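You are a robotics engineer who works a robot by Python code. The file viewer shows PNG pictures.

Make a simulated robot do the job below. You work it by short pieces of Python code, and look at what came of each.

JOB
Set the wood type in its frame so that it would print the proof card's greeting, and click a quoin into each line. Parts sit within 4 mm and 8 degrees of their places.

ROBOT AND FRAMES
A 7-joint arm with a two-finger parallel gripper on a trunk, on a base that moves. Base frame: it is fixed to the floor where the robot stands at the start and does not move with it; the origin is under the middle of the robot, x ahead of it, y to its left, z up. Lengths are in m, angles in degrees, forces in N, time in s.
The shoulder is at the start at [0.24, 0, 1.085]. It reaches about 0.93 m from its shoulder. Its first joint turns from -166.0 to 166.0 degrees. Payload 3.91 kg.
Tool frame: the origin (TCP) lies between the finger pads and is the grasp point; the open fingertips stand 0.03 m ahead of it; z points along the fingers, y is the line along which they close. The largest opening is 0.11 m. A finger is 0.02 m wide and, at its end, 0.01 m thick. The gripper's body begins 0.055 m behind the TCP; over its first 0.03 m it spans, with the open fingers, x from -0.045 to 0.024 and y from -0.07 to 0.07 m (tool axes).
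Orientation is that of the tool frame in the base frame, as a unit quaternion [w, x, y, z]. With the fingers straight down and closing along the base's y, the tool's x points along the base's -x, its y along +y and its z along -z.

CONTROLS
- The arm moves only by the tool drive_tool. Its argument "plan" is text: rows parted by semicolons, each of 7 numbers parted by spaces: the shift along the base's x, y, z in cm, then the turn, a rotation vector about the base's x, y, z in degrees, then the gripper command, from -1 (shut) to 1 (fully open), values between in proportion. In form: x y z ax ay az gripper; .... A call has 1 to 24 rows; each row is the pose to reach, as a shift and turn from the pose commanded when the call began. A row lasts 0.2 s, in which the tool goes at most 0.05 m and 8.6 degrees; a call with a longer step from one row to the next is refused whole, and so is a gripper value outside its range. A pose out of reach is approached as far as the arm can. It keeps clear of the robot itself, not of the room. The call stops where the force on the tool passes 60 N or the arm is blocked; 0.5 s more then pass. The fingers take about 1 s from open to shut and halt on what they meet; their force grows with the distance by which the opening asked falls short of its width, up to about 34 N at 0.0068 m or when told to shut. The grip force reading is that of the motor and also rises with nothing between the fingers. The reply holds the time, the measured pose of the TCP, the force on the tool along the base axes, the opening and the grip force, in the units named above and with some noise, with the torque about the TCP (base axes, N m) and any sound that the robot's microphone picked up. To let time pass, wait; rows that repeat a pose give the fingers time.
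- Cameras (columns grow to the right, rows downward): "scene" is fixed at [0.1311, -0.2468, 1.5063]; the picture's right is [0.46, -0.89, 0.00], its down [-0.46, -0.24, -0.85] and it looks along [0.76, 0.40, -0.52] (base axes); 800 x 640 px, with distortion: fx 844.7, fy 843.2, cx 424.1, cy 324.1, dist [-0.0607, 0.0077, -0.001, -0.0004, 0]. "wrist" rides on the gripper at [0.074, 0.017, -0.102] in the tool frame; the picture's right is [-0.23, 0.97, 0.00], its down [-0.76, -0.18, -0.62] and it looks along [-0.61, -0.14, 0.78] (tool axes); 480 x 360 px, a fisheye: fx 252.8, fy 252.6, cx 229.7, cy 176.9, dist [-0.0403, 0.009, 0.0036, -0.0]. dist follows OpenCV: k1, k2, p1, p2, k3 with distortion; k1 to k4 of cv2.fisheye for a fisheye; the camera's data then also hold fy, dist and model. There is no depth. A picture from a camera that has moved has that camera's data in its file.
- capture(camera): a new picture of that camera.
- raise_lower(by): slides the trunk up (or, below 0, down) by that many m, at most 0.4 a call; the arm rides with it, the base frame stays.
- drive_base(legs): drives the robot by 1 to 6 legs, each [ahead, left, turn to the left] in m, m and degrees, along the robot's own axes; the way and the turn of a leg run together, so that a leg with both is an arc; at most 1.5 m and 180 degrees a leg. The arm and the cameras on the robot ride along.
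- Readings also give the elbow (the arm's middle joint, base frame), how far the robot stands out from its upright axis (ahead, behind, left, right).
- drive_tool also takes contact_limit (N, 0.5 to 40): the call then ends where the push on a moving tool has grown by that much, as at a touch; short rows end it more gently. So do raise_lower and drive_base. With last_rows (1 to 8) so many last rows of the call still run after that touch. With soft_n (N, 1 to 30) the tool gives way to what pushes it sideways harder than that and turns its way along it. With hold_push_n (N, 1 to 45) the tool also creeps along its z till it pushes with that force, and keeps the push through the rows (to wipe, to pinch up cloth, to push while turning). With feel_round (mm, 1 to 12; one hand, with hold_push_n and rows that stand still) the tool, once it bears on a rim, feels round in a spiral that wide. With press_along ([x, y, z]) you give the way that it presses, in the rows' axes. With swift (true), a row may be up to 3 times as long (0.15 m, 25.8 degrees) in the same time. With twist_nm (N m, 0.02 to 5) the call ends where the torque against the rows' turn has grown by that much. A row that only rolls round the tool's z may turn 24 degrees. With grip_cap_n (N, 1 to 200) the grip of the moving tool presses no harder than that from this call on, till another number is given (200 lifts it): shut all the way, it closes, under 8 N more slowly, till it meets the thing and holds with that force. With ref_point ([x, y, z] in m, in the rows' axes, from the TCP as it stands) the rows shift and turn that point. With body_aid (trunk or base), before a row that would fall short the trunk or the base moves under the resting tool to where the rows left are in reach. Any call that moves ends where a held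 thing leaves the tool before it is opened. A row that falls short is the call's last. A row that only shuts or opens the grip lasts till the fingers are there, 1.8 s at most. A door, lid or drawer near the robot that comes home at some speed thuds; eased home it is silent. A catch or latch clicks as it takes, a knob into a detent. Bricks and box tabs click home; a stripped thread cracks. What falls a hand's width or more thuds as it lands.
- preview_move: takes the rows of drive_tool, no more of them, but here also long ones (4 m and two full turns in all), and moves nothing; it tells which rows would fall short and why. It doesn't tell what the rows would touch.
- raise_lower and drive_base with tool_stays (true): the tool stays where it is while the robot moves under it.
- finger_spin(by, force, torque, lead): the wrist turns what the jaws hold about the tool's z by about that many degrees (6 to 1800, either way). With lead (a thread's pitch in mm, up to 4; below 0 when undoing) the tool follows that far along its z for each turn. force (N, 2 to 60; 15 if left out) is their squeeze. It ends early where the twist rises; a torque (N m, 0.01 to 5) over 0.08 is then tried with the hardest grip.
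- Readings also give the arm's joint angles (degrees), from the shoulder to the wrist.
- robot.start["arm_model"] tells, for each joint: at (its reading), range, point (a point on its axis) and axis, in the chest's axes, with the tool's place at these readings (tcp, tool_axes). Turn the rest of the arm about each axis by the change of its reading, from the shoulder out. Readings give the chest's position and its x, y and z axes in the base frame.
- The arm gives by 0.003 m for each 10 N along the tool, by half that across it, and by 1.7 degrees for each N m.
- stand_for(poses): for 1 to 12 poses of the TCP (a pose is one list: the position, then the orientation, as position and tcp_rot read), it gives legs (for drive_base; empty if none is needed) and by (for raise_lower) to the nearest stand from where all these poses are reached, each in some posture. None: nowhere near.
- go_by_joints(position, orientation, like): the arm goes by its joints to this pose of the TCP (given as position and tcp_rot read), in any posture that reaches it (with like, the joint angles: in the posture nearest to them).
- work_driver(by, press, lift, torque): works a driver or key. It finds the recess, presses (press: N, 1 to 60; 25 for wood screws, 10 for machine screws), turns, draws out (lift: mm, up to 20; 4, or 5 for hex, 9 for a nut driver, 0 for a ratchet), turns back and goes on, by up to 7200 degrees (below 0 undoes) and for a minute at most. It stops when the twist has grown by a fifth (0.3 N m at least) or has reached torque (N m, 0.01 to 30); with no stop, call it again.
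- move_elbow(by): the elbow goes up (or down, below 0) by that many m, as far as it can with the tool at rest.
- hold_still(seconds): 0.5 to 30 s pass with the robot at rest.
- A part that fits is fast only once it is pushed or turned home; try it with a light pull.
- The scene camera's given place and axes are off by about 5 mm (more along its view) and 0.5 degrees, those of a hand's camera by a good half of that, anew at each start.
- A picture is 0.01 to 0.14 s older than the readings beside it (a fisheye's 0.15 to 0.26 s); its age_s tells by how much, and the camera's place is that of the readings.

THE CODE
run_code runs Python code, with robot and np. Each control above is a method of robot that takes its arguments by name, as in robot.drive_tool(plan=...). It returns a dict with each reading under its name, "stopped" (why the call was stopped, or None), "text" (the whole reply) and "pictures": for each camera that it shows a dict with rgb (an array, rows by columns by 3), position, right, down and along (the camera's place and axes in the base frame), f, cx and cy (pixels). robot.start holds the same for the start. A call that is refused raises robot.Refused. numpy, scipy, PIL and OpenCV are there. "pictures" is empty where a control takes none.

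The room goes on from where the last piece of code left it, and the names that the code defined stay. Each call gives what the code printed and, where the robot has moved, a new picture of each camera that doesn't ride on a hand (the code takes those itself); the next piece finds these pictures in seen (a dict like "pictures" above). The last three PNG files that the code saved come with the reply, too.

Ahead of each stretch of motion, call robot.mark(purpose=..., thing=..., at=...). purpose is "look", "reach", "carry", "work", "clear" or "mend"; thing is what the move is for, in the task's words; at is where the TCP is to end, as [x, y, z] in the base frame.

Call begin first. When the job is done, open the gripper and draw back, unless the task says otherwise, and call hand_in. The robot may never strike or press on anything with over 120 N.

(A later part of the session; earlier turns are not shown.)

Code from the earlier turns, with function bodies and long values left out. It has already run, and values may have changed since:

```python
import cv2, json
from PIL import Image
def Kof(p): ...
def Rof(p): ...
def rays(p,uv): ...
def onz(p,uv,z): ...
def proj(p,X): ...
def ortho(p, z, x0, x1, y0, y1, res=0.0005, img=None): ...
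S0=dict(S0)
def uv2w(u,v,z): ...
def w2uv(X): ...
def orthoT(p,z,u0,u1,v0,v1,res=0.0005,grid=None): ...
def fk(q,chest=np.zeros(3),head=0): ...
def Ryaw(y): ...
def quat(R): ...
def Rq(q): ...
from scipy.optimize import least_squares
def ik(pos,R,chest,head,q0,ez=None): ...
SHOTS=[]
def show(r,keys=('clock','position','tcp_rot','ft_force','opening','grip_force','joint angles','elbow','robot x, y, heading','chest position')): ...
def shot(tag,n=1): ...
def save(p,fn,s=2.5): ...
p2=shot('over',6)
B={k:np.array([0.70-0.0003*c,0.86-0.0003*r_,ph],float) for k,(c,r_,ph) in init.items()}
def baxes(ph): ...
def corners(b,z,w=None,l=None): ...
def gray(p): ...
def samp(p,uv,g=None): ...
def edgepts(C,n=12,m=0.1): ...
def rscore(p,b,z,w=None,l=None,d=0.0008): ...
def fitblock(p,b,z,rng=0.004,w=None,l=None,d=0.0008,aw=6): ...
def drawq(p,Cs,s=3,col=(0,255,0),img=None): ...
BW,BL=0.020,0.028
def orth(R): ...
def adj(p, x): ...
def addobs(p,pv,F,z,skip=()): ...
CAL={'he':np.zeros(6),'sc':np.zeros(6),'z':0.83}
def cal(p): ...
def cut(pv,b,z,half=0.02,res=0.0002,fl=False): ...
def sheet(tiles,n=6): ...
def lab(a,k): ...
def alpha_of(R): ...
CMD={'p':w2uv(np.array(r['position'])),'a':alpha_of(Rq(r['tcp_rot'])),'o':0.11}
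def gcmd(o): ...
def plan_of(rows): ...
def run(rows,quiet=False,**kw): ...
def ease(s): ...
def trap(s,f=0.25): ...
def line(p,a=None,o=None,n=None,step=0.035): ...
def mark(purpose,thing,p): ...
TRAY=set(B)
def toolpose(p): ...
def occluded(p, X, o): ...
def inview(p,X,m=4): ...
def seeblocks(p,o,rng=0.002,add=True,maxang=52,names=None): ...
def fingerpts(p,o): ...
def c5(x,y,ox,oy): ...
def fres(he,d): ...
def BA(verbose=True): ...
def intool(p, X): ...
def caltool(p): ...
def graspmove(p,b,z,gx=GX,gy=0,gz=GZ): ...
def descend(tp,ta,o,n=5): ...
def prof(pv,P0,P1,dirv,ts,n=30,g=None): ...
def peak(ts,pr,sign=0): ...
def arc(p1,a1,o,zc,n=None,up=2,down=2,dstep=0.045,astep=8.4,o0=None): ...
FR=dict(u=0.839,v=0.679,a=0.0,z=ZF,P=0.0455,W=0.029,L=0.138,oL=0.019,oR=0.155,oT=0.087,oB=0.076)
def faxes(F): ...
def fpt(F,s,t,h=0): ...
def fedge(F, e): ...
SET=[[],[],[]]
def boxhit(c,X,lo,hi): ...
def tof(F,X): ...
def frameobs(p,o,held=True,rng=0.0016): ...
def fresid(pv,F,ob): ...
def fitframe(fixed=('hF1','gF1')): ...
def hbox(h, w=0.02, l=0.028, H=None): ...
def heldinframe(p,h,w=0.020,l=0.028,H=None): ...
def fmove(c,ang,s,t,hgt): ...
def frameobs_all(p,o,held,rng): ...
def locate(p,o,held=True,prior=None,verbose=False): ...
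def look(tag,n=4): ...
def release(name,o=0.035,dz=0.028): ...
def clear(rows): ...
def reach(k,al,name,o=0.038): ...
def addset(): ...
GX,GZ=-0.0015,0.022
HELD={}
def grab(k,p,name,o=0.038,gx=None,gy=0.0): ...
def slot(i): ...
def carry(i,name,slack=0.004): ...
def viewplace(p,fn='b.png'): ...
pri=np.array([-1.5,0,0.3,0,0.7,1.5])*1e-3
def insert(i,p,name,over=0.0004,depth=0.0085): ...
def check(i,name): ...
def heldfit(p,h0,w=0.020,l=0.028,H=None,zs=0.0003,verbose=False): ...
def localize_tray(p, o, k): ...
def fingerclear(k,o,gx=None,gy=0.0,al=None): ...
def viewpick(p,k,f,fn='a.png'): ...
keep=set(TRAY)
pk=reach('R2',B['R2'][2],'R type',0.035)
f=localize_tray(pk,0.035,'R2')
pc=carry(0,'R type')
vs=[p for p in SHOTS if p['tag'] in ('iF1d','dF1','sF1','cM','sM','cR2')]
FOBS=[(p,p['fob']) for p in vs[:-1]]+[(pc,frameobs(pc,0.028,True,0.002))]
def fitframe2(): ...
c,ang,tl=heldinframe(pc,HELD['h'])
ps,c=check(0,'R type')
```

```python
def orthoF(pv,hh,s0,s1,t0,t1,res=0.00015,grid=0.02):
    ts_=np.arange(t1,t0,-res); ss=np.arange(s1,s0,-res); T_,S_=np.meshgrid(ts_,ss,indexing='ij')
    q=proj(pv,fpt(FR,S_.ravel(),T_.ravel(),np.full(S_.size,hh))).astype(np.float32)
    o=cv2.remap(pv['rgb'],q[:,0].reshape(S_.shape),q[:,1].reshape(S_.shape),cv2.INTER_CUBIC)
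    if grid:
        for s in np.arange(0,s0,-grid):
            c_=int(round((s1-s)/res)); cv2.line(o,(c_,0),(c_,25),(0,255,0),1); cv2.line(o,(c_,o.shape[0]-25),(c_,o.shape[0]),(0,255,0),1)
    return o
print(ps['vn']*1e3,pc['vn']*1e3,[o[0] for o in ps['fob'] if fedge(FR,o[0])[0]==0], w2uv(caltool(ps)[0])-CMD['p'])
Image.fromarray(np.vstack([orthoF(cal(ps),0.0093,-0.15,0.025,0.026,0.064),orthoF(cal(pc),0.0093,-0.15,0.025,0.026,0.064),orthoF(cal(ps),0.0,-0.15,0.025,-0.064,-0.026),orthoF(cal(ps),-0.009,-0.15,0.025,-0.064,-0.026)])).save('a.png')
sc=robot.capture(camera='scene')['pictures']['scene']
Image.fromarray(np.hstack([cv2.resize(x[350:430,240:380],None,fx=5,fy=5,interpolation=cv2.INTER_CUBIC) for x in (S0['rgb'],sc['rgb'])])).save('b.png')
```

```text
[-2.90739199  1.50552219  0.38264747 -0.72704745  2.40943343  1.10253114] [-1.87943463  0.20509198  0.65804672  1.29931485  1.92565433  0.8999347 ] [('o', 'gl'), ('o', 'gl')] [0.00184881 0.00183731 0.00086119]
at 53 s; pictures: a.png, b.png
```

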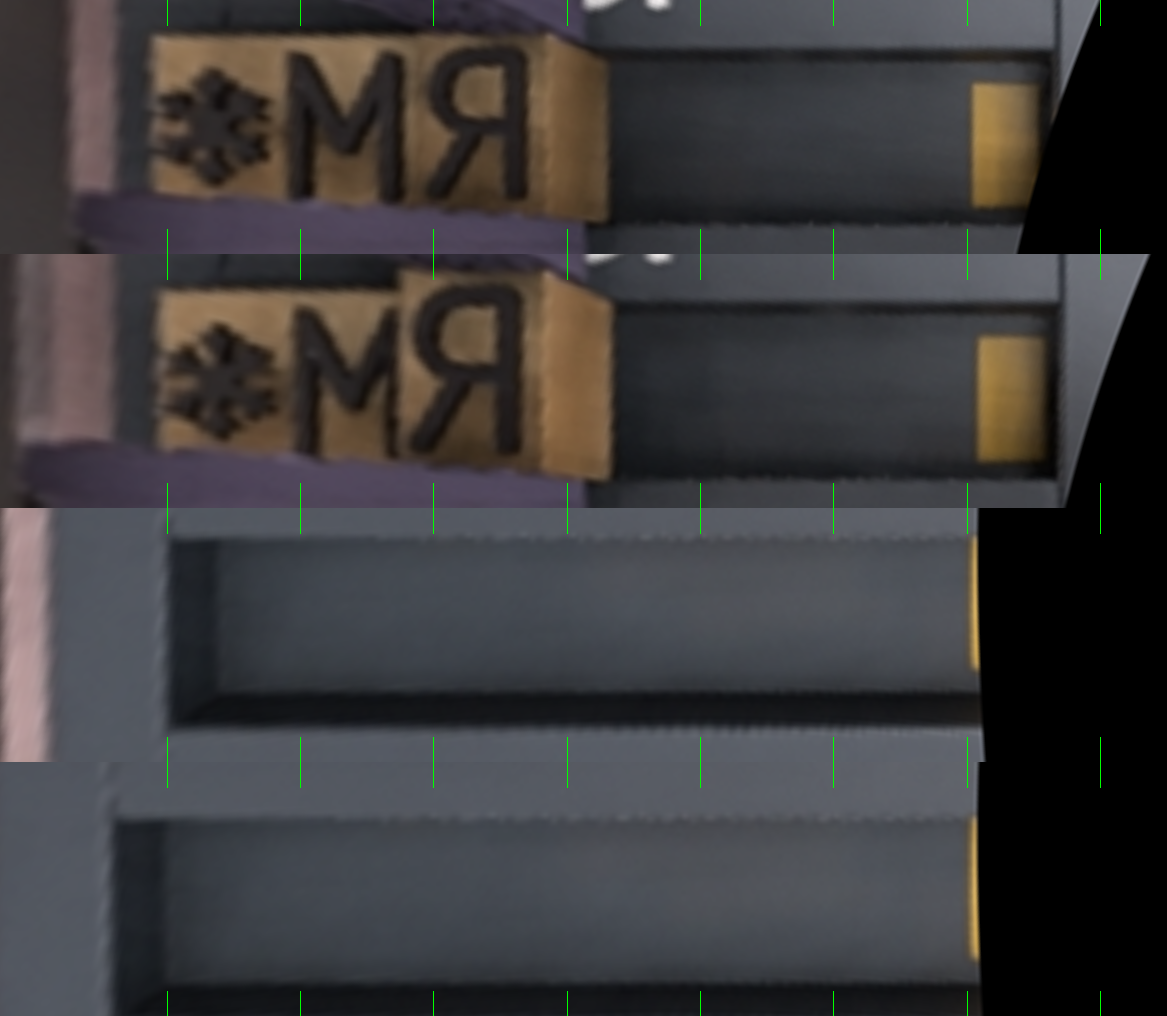

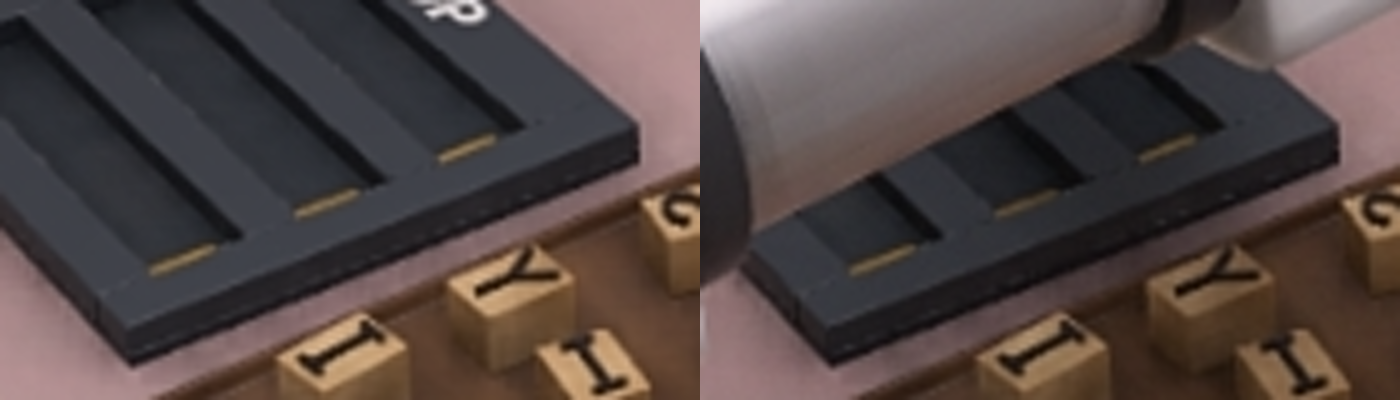

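```python
FR['G']=0.1212; FR['D']=0.0085
_fedge=fedge
def fedge(F,e):
    if e==('o','gold'): return 0,-F['G'],-1
    return _fedge(F,e)
_frameobs=frameobs
def frameobs(p,o,held=True,rng=0.0016):
    out=_frameobs(p,o,held,rng); pv=cal(p); F=FR; eu,ev=faxes(F); ts=np.arange(-rng,rng+1e-9,0.00005); t_,R_=caltool(p)
    for i in range(3):
        if len(SET[i])>=6: continue
        for t in (-0.007,0):
            P0,P1=fpt(F,-F['G'],F['P']*(1-i)+t,-F['D']),fpt(F,-F['G'],F['P']*(1-i)+t+0.007,-F['D'])
            X=np.array([P0-eu*0.002,P0+eu*0.002,P1-eu*0.002,P1+eu*0.002])
            if not inview(p,X,2).all() or occluded(p,X,o).any(): continue
            if held and boxhit(R_.T@(pv['position']-t_),(X-t_)@R_,np.array([-0.015,-0.016,0.016]),np.array([0.013,0.016,0.043])).any(): continue
            pr=prof(pv,P0,P1,eu,ts,12); d=-np.gradient(pr); j=int(np.argmax(d))
            if j<4 or j>len(ts)-5 or d[j]<0.8: continue
            t2,_=peak(ts,pr,-1); m=(P0+P1)/2; q=proj(pv,[m+eu*t2,m+eu*(t2+0.001)]); out.append((('o','gold'),q[0],np.linalg.norm(q[1]-q[0])*1000))
    return out
def fresid(pv,F,ob):
    d=rays(pv,[o[1] for o in ob]); zz=np.array([F['z']-(F['D'] if o[0]==('o','gold') else 0) for o in ob]); o0=np.array(pv['position'])
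    X=tof(F,o0+d*((zz-o0[2])/d[:,2])[:,None]); E=[fedge(F,o[0]) for o in ob]
    return (X[np.arange(len(ob)),[e[0] for e in E]]-np.array([e[1] for e in E]))*np.array([o[2] for o in ob])
vs=[p for p in SHOTS if p['tag'] in ('iF1d','dF1','sF1','cM','sM','cR2','sR2')]
FOBS=[(p,frameobs(p,0.028,True,0.002)) for p in vs]
for p_,ob in FOBS:
    rs=fresid(cal(p_),FR,ob); print(p_['tag'],[(o_[0][1],round(float(x_/o_[2]*1e3),2)) for o_,x_ in zip(ob,rs) if fedge(FR,o_[0])[0]==0])
def fitframe2():
    keys=['P','W','L','oL','oT','oB','G']; x0=np.array([FR[k] for k in keys]); n=len(FOBS); m=7
    def res(x):
        F=dict(FR,**dict(zip(keys,x0+x[:m]*1e-3))); out=[x[:m]/2]
        for i,(p,ob) in enumerate(FOBS):
            dv=x[m+6*i:m+6+6*i]; out+=[fresid(adj(p,CAL['he']+dv*1e-3),F,ob)/0.25,(dv-pri*1e3)/np.array([1.]*3+[2.5]*3)]
        return np.concatenate(out)
    s=least_squares(res,np.r_[np.zeros(m),np.ravel([p['vn']*1e3 for p,_ in FOBS])],loss='soft_l1')
    FR.update(dict(zip(keys,x0+s.x[:m]*1e-3)))
    for i,(p,ob) in enumerate(FOBS): p['vn']=s.x[m+6*i:m+6+6*i]*1e-3
    print({k:round(float(v),5) for k,v in FR.items()},np.sqrt(np.mean(s.fun**2)).round(2))
fitframe2()
for tg,hh in (('sF1',[0.00012,0.0002,0.0212,0]),('sM',[-0.0014,0.0002,0.0221,0]),('sR2',[-0.001,0.0002,0.022,0])):
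    p_=[p for p in vs if p['tag']==tg][0]; c,ang,_=heldinframe(p_,np.array(hh)); print(tg,(c*1e3).round(2))
SET[0].append(float(c[0]))
r=release('R type')
pk=reach('A',B['A'][2],'A type',0.036)
f=localize_tray(pk,0.036,'A'); viewpick(pk,'A',f)
```

```text
iF1d [('oL', 0.11), ('oL', 0.04), ('oL', -0.03), ('oL', -0.03), ('oL', -0.12), ('gl', 0.02), ('gl', 0.04)]
dF1 [('oL', -0.02), ('oL', 0.14), ('oL', 0.12), ('oL', 0.16), ('oL', 0.03), ('oL', -0.31), ('oL', -0.31), ('gl', -0.0), ('gl', -0.04)]
sF1 [('oL', 0.15), ('oL', -0.1), ('oL', -0.01), ('oL', -0.01), ('oL', -0.11), ('gl', 0.04), ('gl', 0.02)]
cM [('oL', 0.07), ('oL', -0.03), ('oL', 0.27), ('oL', 0.08), ('oL', -0.03), ('oL', -0.26), ('gl', -0.04), ('gl', -0.08)]
sM [('oL', 0.14), ('oL', -0.02), ('oL', 0.3), ('oL', 0.03), ('oL', 0.02), ('oL', -0.19), ('gl', -0.01), ('gl', -0.05)]
cR2 [('gr', 0.01), ('gl', 0.09), ('gl', -0.12), ('gold', 0.45), ('gold', 0.42), ('gold', 0.4), ('gold', 0.4), ('gold', 0.4), ('gold', 0.53)]
sR2 [('gl', -0.1), ('gl', 0.08), ('gold', 0.57), ('gold', 0.54)]
{'u': 0.83798, 'v': 0.68159, 'a': 0.25913, 'z': 0.81781, 'P': 0.04469, 'W': 0.02851, 'L': 0.13506, 'oL': 0.01802, 'oR': 0.15725, 'oT': 0.08501, 'oB': 0.07546, 'G': 0.12072, 'D': 0.0085} 0.62
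sF1 [-10.24  44.33  -8.69]
sM [-29.45  44.31  -7.93]
sR2 [-47.99  44.92  -9.04]
t54.7 uvz [0.7815 0.7236 0.8768] a 0.4 err [-0.  -1.7  0.6] tilt [-0.26 -0.02] F [ 0.1 -0.4  0.4] open 0.0352 grip 0.1 J [4, 96, -97, 88, 96, -83, -7] el [0.43 0.65 1.12] ["joints allow a turn about the tool's z of: [180.0, -160.0]"]
t57.2 uvz [0.5084 0.7663 0.8724] a -124.9 err [-0.8 -2.1  0.4] tilt [ 0.24 -0.1 ] F [-0.8 -0.4 -0.2] open 0.0352 grip 0.0 J [41, 103, -101, 106, 100, -76, 98] el [0.21 0.58 1.16] ["joints allow a turn about the tool's z of: [80.0, -270.0]"]
{'A': [0.3, 0.2, -0.3], 'D': [-0.4, 0.2, 0.1], 'H': [0.5, 0.7, -0.1], 'K': [0.3, 1.1, -0.1], 'O': [0.3, 1.3, 1.1], 'T': [0.9, 0.9, -0.6], 'W2': [0.3, 0.7, -0.1], 'W3': [1.0, 0.7, -1.0]}
vn [-0.3  0.1 -1.  -0.  -0.  -0.6] target in tool [-0.4 -0.8 46.8]
at 58 s; pictures: scene, a.png
```

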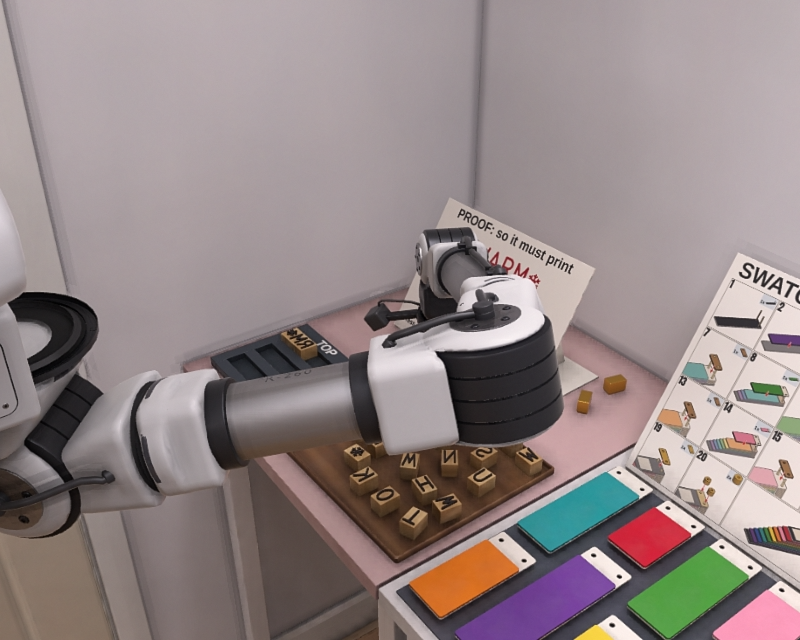

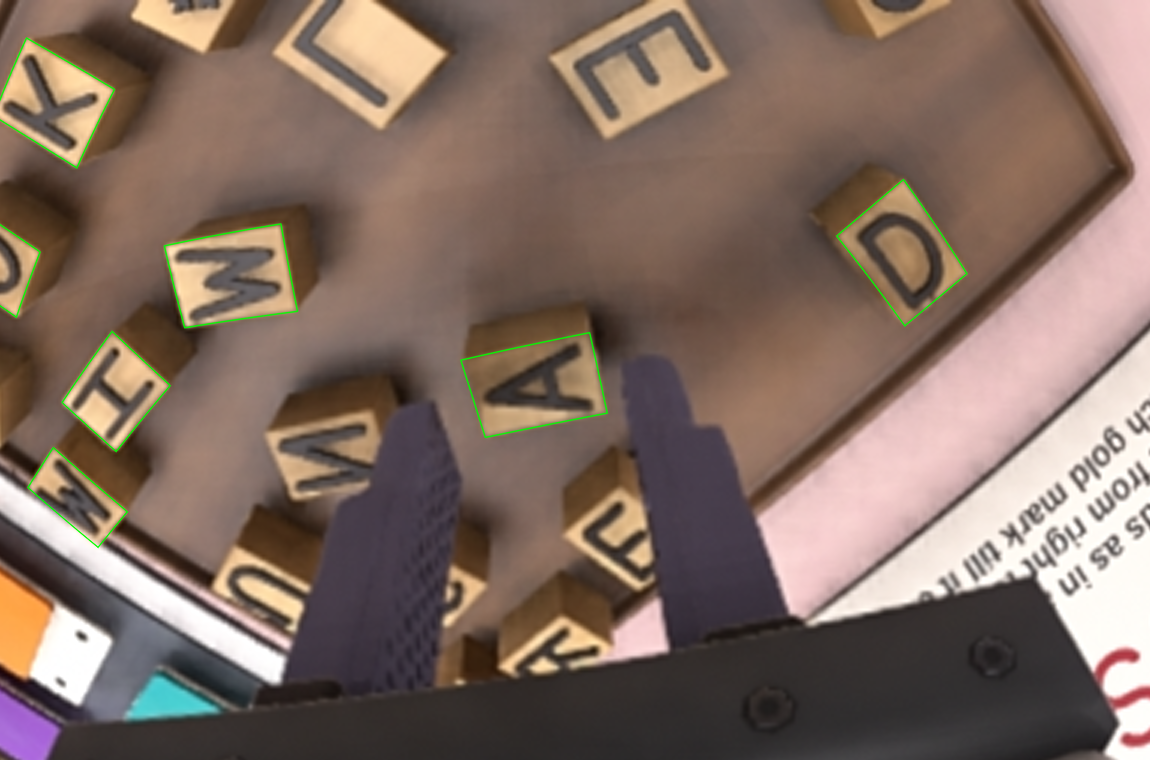

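```python
def slot(i): return -0.0099-0.01965*len(SET[i])
grab('A',pk,'A type',0.036)
pc=carry(0,'A type',0.0035); viewplace(pc)
```

```text
grasp shift [  0.4  -1.4 -24.8] -0.1
t59.2 uvz [0.51   0.7664 0.8471] a -125.1 err [ 0.4 -0.6 -0.1] tilt [0.11 0.01] F [-0.2  0.4 -0.2] open 0.0352 grip 0.0 J [40, 101, -103, 106, 97, -74, 99] el [0.21 0.58 1.14] ["joints allow a turn about the tool's z of: [80.0, -270.0]"]
t63.7 uvz [0.7648 0.7228 0.8615] a 0.3 err [ 1.3 -2.2  0.6] tilt [-0.22  0.13] F [-0.8  0.   0.1] open 0.0272 grip 12.9 J [6, 95, -98, 90, 94, -82, -6] el [0.41 0.65 1.11] ["joints allow a turn about the tool's z of: [180.0, -160.0]"]
loc n 55 end 6 vn [-2.1  1.6  2.   1.   2.2  2.8] rms 0.66
held [-0.27  0.19 22.07] n 4 res [ 0.   0.3 -0.8  1.   0.2  0.3  0. ]
block [-3.17 -1.45  3.  ] 0.04 [-0.16 -0.24] off [2.4 0.6 0.3]
at 64 s; pictures: scene, b.png
```

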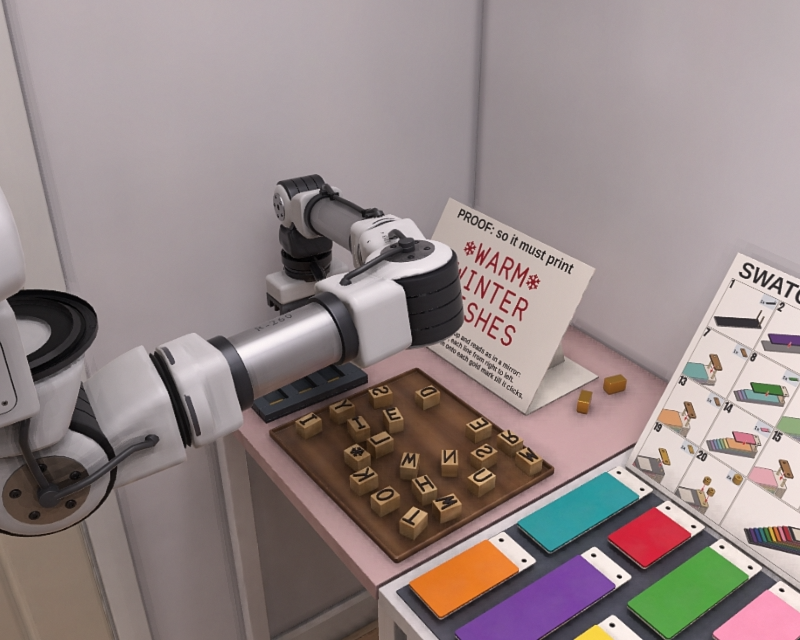

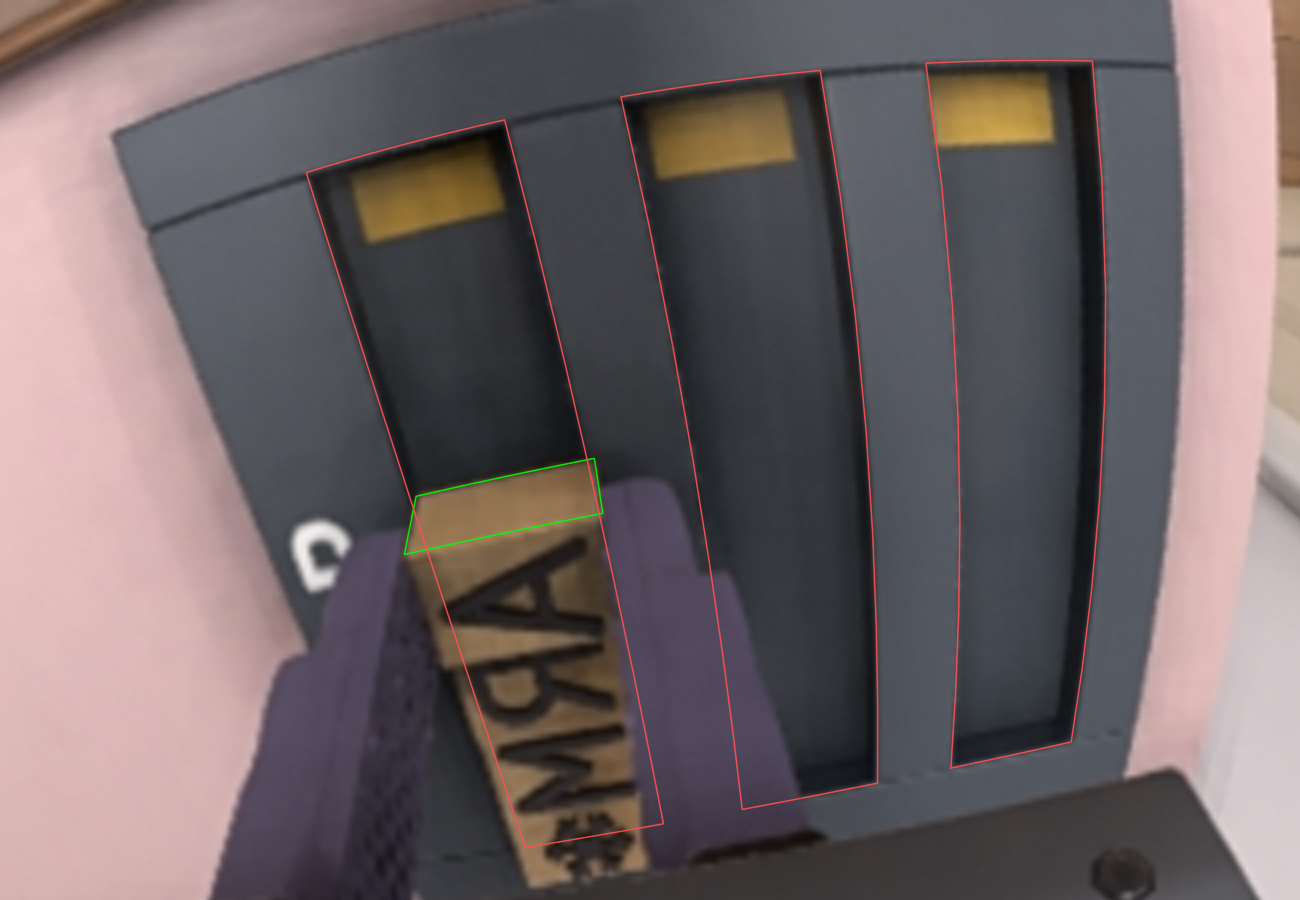

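```python
HELD['h'][1]=0.0002
r,rows=insert(0,pc,'A type',over=0.0,depth=0.0088)
ps,c=check(0,'A type'); viewplace(ps)
```

```text
t66.1 uvz [0.7688 0.725  0.849 ] a 0.3 err [ 2.1 -1.4 -0.1] tilt [-0.16  0.04] F [-0.8 -1.5 -1. ] open 0.0272 grip 13.0 J [6, 94, -98, 89, 94, -82, -7] el [0.42 0.65 1.11] ["joints allow a turn about the tool's z of: [180.0, -160.0]"]
seated [ 0.61  0.47 -7.7 ] -0.01 F [-0.3 -0.3  0.1] h [-0.3  0.3 22.   0. ]
at 67 s; pictures: scene, b.png
```

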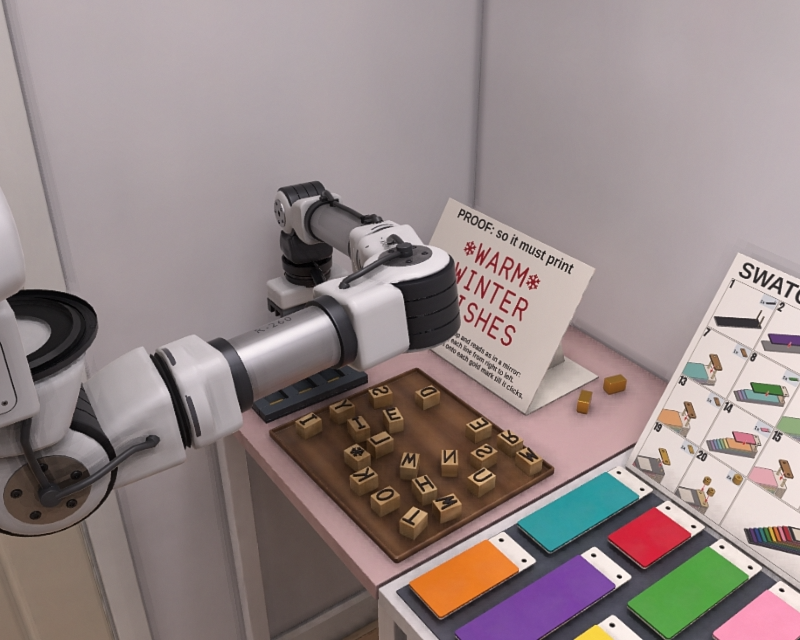

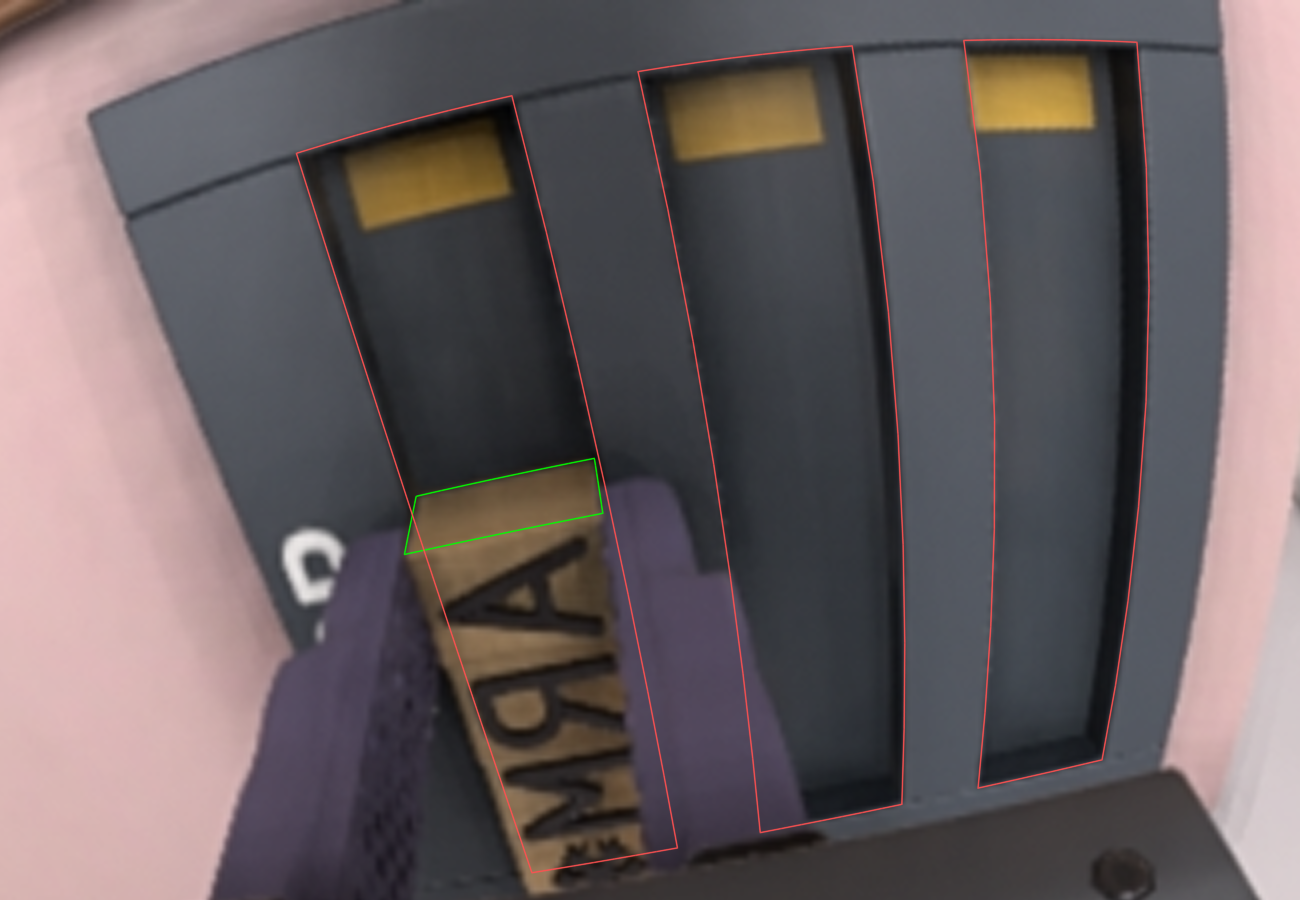

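```python
SET[0].append(float(c[0]))
r=release('A type')
def fetch(k,al,i,name,o=0.035,gy=0.0,gx=None,slack=0.0035):
    fc=fingerclear(k,o,gx,gy); print('==',k,'finger clearance',fc); assert min(fc[0][0],fc[1][0])>1.0
    pk=reach(k,al,name,o)
    f=localize_tray(pk,o,k); viewpick(pk,k,f)
    grab(k,pk,name,o,gx,gy)
    pc=carry(i,name,slack); HELD['h'][1]=0.0002; viewplace(pc)
    return pc
def setin(i,pc,name):
    c,ang,tl=heldinframe(pc,HELD['h'])
    assert abs(c[1]-FR['P']*(1-i))<0.003 and abs(ang)<2 and abs(c[2]-0.004)<0.003 and -0.007<c[0]-slot(i)<0
    r,rows=insert(i,pc,name,over=0.0,depth=0.0088)
    if r['stopped']:
        ps,c=check(i,name); viewplace(ps); raise RuntimeError('stopped')
    SET[i].append(slot(i)); release(name)
pc=fetch('W2',B['W2'][2],0,'W type'); setin(0,pc,'W type')
```

```text
t68.2 uvz [0.7603 0.7256 0.8779] a 0.3 err [-0.4 -0.8  0.8] tilt [-0.16  0.04] F [ 0.3 -0.4 -0.1] open 0.0356 grip 0.0 J [7, 96, -97, 91, 96, -84, -7] el [0.41 0.65 1.12] ["joints allow a turn about the tool's z of: [180.0, -160.0]"]
== W2 finger clearance [(4.3, 'H'), (17.3, 'L')]
t71.1 uvz [0.4882 0.6988 0.8716] a -135.0 err [ 1.1 -1.9 -0.4] tilt [-0.08 -0.24] F [-0.4  0.1  0.2] open 0.0356 grip 0.0 J [49, 105, -101, 121, 98, -74, 114] el [0.18 0.55 1.17] ["joints allow a turn about the tool's z of: [60.0, -280.0]"]
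{'D': [-1.5, -1.5, -0.5], 'E2': [-1.3, -1.5, -0.2], 'K': [-0.3, -0.5, -0.1], 'L': [-0.8, -0.9, 0.5], 'O': [-0.1, -0.5, -0.1], 'T': [0.6, -0.7, 0.6], 'W2': [-0.1, -0.7, 0.4]}
vn [ 0.9  0.4 -1.2 -0.2  0.9 -0.7] target in tool [-0.4 -1.8 45.5]
grasp shift [ -0.3  -1.7 -23.5] 0.3
t73.0 uvz [0.4872 0.6981 0.8484] a -134.5 err [ 0.4 -0.9 -0.1] tilt [-0.09 -0.13] F [-0.1  0.5 -0.1] open 0.0356 grip 0.0 J [49, 103, -103, 121, 95, -72, 115] el [0.17 0.55 1.16] ["joints allow a turn about the tool's z of: [60.0, -280.0]"]
t77.5 uvz [0.7426 0.7248 0.8604] a -0.1 err [ 0.3 -1.3 -1.4] tilt [-0.06  0.1 ] F [ 0.4 -0.4  0.3] open 0.0274 grip 12.8 J [10, 95, -98, 93, 95, -82, -7] el [0.39 0.65 1.12] ["joints allow a turn about the tool's z of: [180.0, -160.0]"]
loc n 46 end 6 vn [-0.7  1.6  2.2  0.   2.5  1.5] rms 0.68
held [ 0.27  0.34 22.07] n 4 res [-0.1  0.6 -0.8  1.1  0.2  0.4  0.1]
block [-4.47  0.85  3.77] -0.33 [-0.02 -0.3 ] off [3.2 2.  0.1]
t79.9 uvz [0.7475 0.7229 0.8502] a 0.4 err [ 0.8 -2.2  1. ] tilt [-0.16  0.04] F [-0.1  0.7  0.2] open 0.0274 grip 12.8 J [9, 94, -99, 93, 94, -81, -7] el [0.4  0.65 1.11] ["joints allow a turn about the tool's z of: [180.0, -160.0]"]
t81.8 uvz [0.7408 0.725  0.877 ] a 0.4 err [ 0.1 -0.1 -0.2] tilt [0. 0.] F [-1.1  0.3  0.8] open 0.0353 grip 0.0 J [10, 97, -97, 94, 96, -83, -7] el [0.39 0.65 1.13] ["joints allow a turn about the tool's z of: [180.0, -160.0]"]
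at 82 s; pictures: scene, a.png, b.png
```

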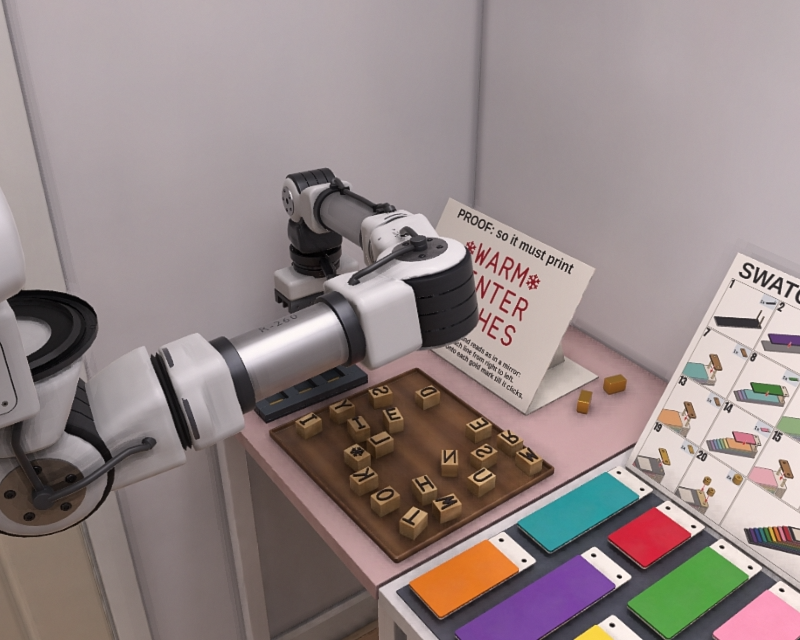

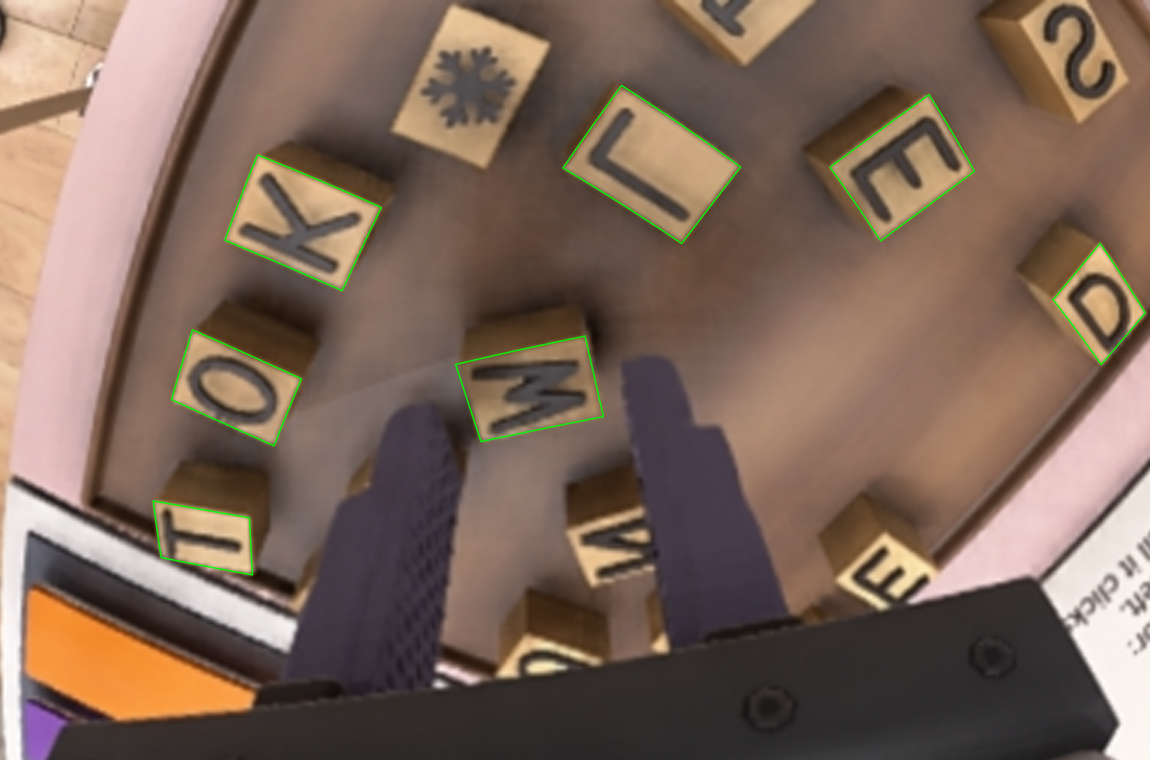

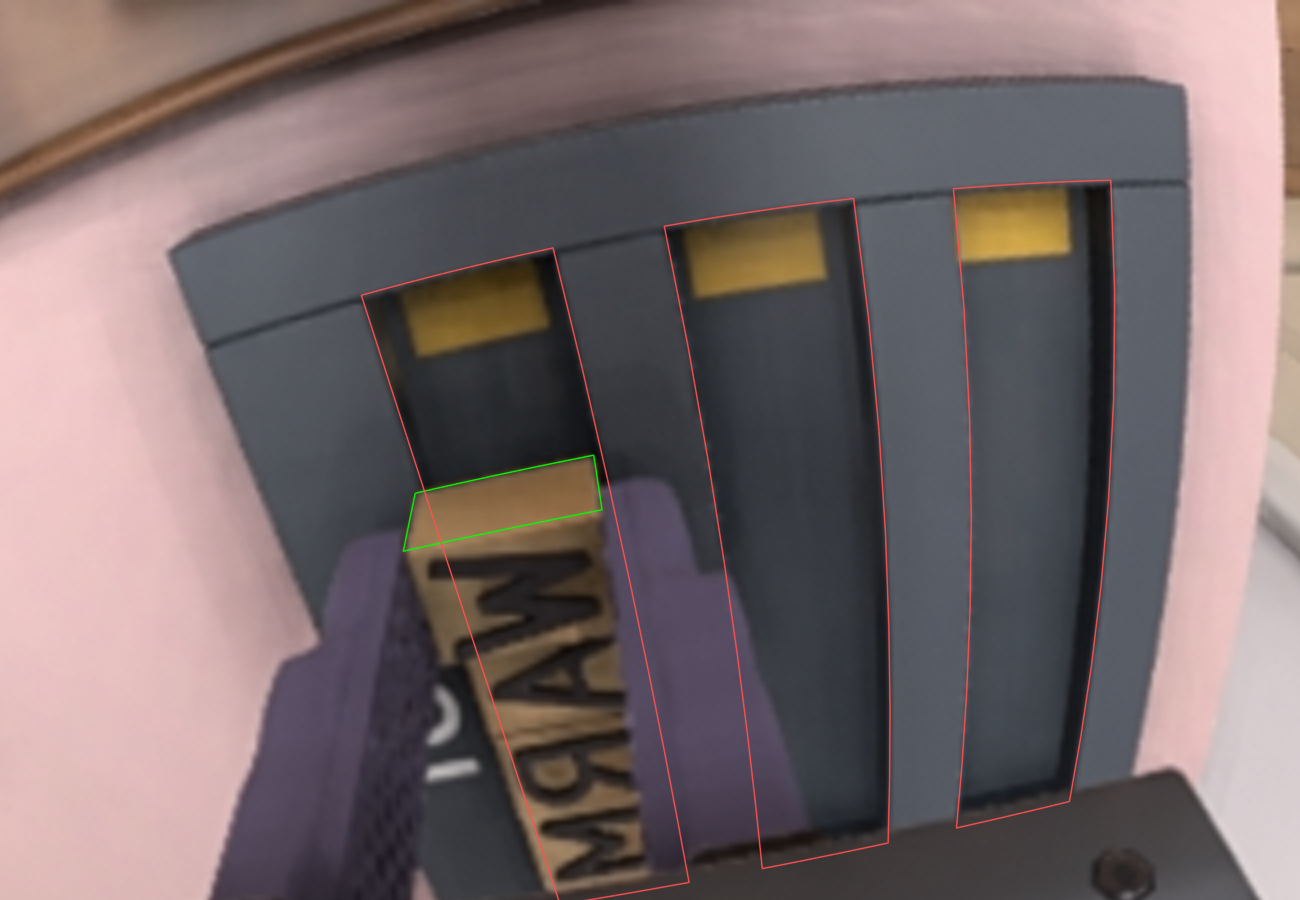

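```python
B['F2'][2]-=180
for o,gy in ((0.035,0),(0.035,-0.001),(0.034,-0.0008)): print(o,gy,fingerclear('F2',o,None,gy))
for o,gy in ((0.032,0),(0.032,-0.001),(0.033,-0.0013),(0.035,-0.0023)): print('R1',o,gy,fingerclear('R1',o,None,gy))
Image.fromarray(np.hstack([orthoT(cal(v),0.825,0.41,0.53,0.94,1.10,0.0002,0.02) for v in (S0,p2)])).save('a.png')
save(S0['rgb'][365:425,565:640],'b.png',12)
```

```text
0.035 0 [(0.8, 'K'), (16.1, 'I1')]
0.035 -0.001 [(1.8, 'K'), (15.9, 'I1')]
0.034 -0.0008 [(2.1, 'K'), (16.1, 'I1')]
R1 0.032 0 [(-0.8, 'W1'), (7.2, 'E1')]
R1 0.032 -0.001 [(0.2, 'W1'), (6.2, 'E1')]
R1 0.033 -0.0013 [(0.0, 'W1'), (5.4, 'E1')]
R1 0.035 -0.0023 [(0.0, 'W1'), (3.4, 'E1')]
at 82 s; pictures: a.png, b.png
```

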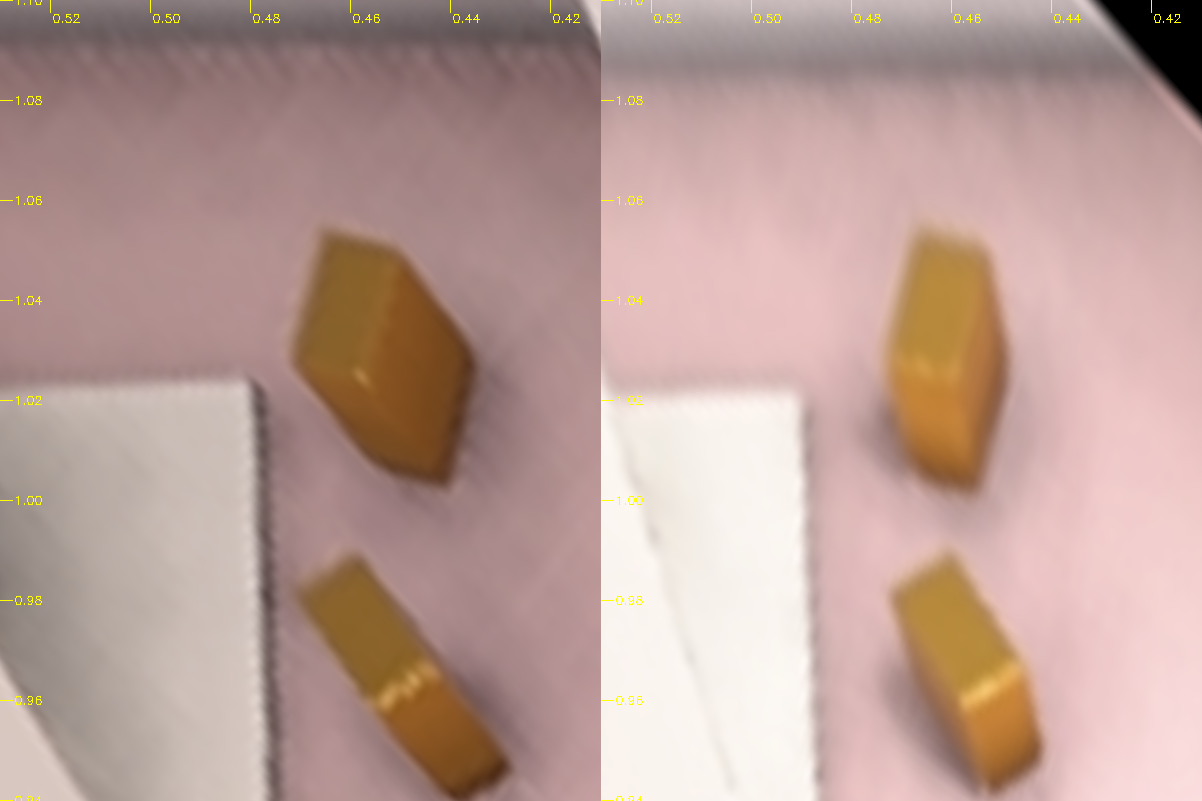

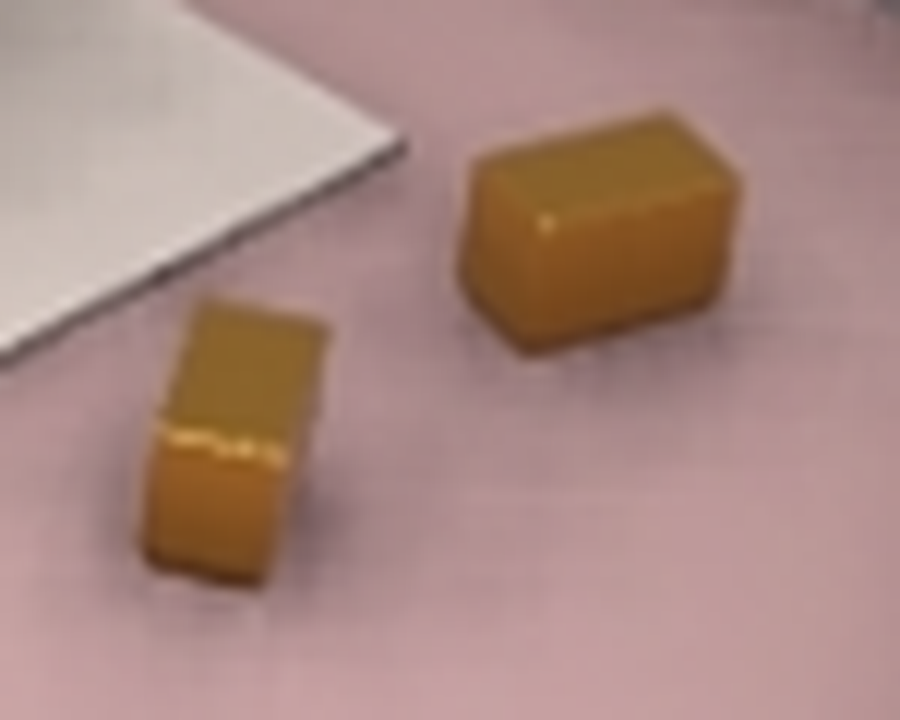

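```python
pc=fetch('F2',B['F2'][2],0,'snowflake type',gy=-0.001); setin(0,pc,'snowflake type')
```

```text
== F2 finger clearance [(1.8, 'K'), (15.9, 'I1')]
t83.8 uvz [0.5386 0.6564 0.8723] a -84.8 err [ 1.4 -0.5  0.3] tilt [-0.09 -0.33] F [ 0.7 -0.4 -0.7] open 0.0353 grip 0.0 J [44, 103, -98, 126, 96, -76, 76] el [0.2  0.57 1.16] ["joints allow a turn about the tool's z of: [100.0, -240.0]"]
{'F2': [-0.2, -2.9, 0.1], 'H': [-0.9, -2.4, 0.1], 'I2': [-0.4, -2.8, 0.4], 'L': [-0.6, -2.4, 0.8], 'O': [-0.8, -2.4, 0.0], 'T': [-0.7, -2.4, 0.3], 'W3': [-0.8, -2.0, 1.5], 'Y': [-0.4, -2.9, -0.1]}
vn [ 0.6  1.8  1.8 -0.8  0.7  2.2] target in tool [ 2.4 -1.8 47.1]
grasp shift [ -0.9  -4.1 -25.1] 0.1
t85.8 uvz [0.5384 0.6516 0.846 ] a -84.6 err [ 2.2 -1.3 -0.9] tilt [-0.28 -0.16] F [ 1.5 -0.1  0.7] open 0.0353 grip 0.0 J [43, 101, -102, 127, 92, -75, 77] el [0.2  0.57 1.15] ["joints allow a turn about the tool's z of: [100.0, -240.0]"]
t89.7 uvz [0.7218 0.7246 0.8606] a 0.3 err [ 0.  -0.2 -1.4] tilt [0.04 0.16] F [-0.3  0.6 -0.2] open 0.0273 grip 12.9 J [13, 96, -98, 96, 95, -81, -7] el [0.38 0.65 1.12] ["joints allow a turn about the tool's z of: [180.0, -160.0]"]
loc n 41 end 13 vn [-3.  -2.4 -2.5 -0.3  4.4  2.8] rms 0.79
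held [-1.74  0.24 22.05] n 4 res [-0.1  0.4 -0.6  0.8  0.2 -0.1  0.1]
block [-8.4   0.01  3.3 ] -0.12 [ 0.05 -0.16] off [-1.9  2.4 -0.5]
Traceback (most recent call last):
  File "code42", line 2, in <module>
    pc=fetch('F2',B['F2'][2],0,'snowflake type',gy=-0.001); setin(0,pc,'snowflake type')
                                                            ~~~~~^^^^^^^^^^^^^^^^^^^^^^^
  File "code40", line 13, in setin
    assert abs(c[1]-FR['P']*(1-i))<0.003 and abs(ang)<2 and abs(c[2]-0.004)<0.003 and -0.007<c[0]-slot(i)<0
           ^^^^^^^^^^^^^^^^^^^^^^^^^^^^^^^^^^^^^^^^^^^^^^^^^^^^^^^^^^^^^^^^^^^^^^^^^^^^^^^^^^^^^^^^^^^^^^^^
AssertionError
at 90 s; pictures: scene, a.png, b.png
```

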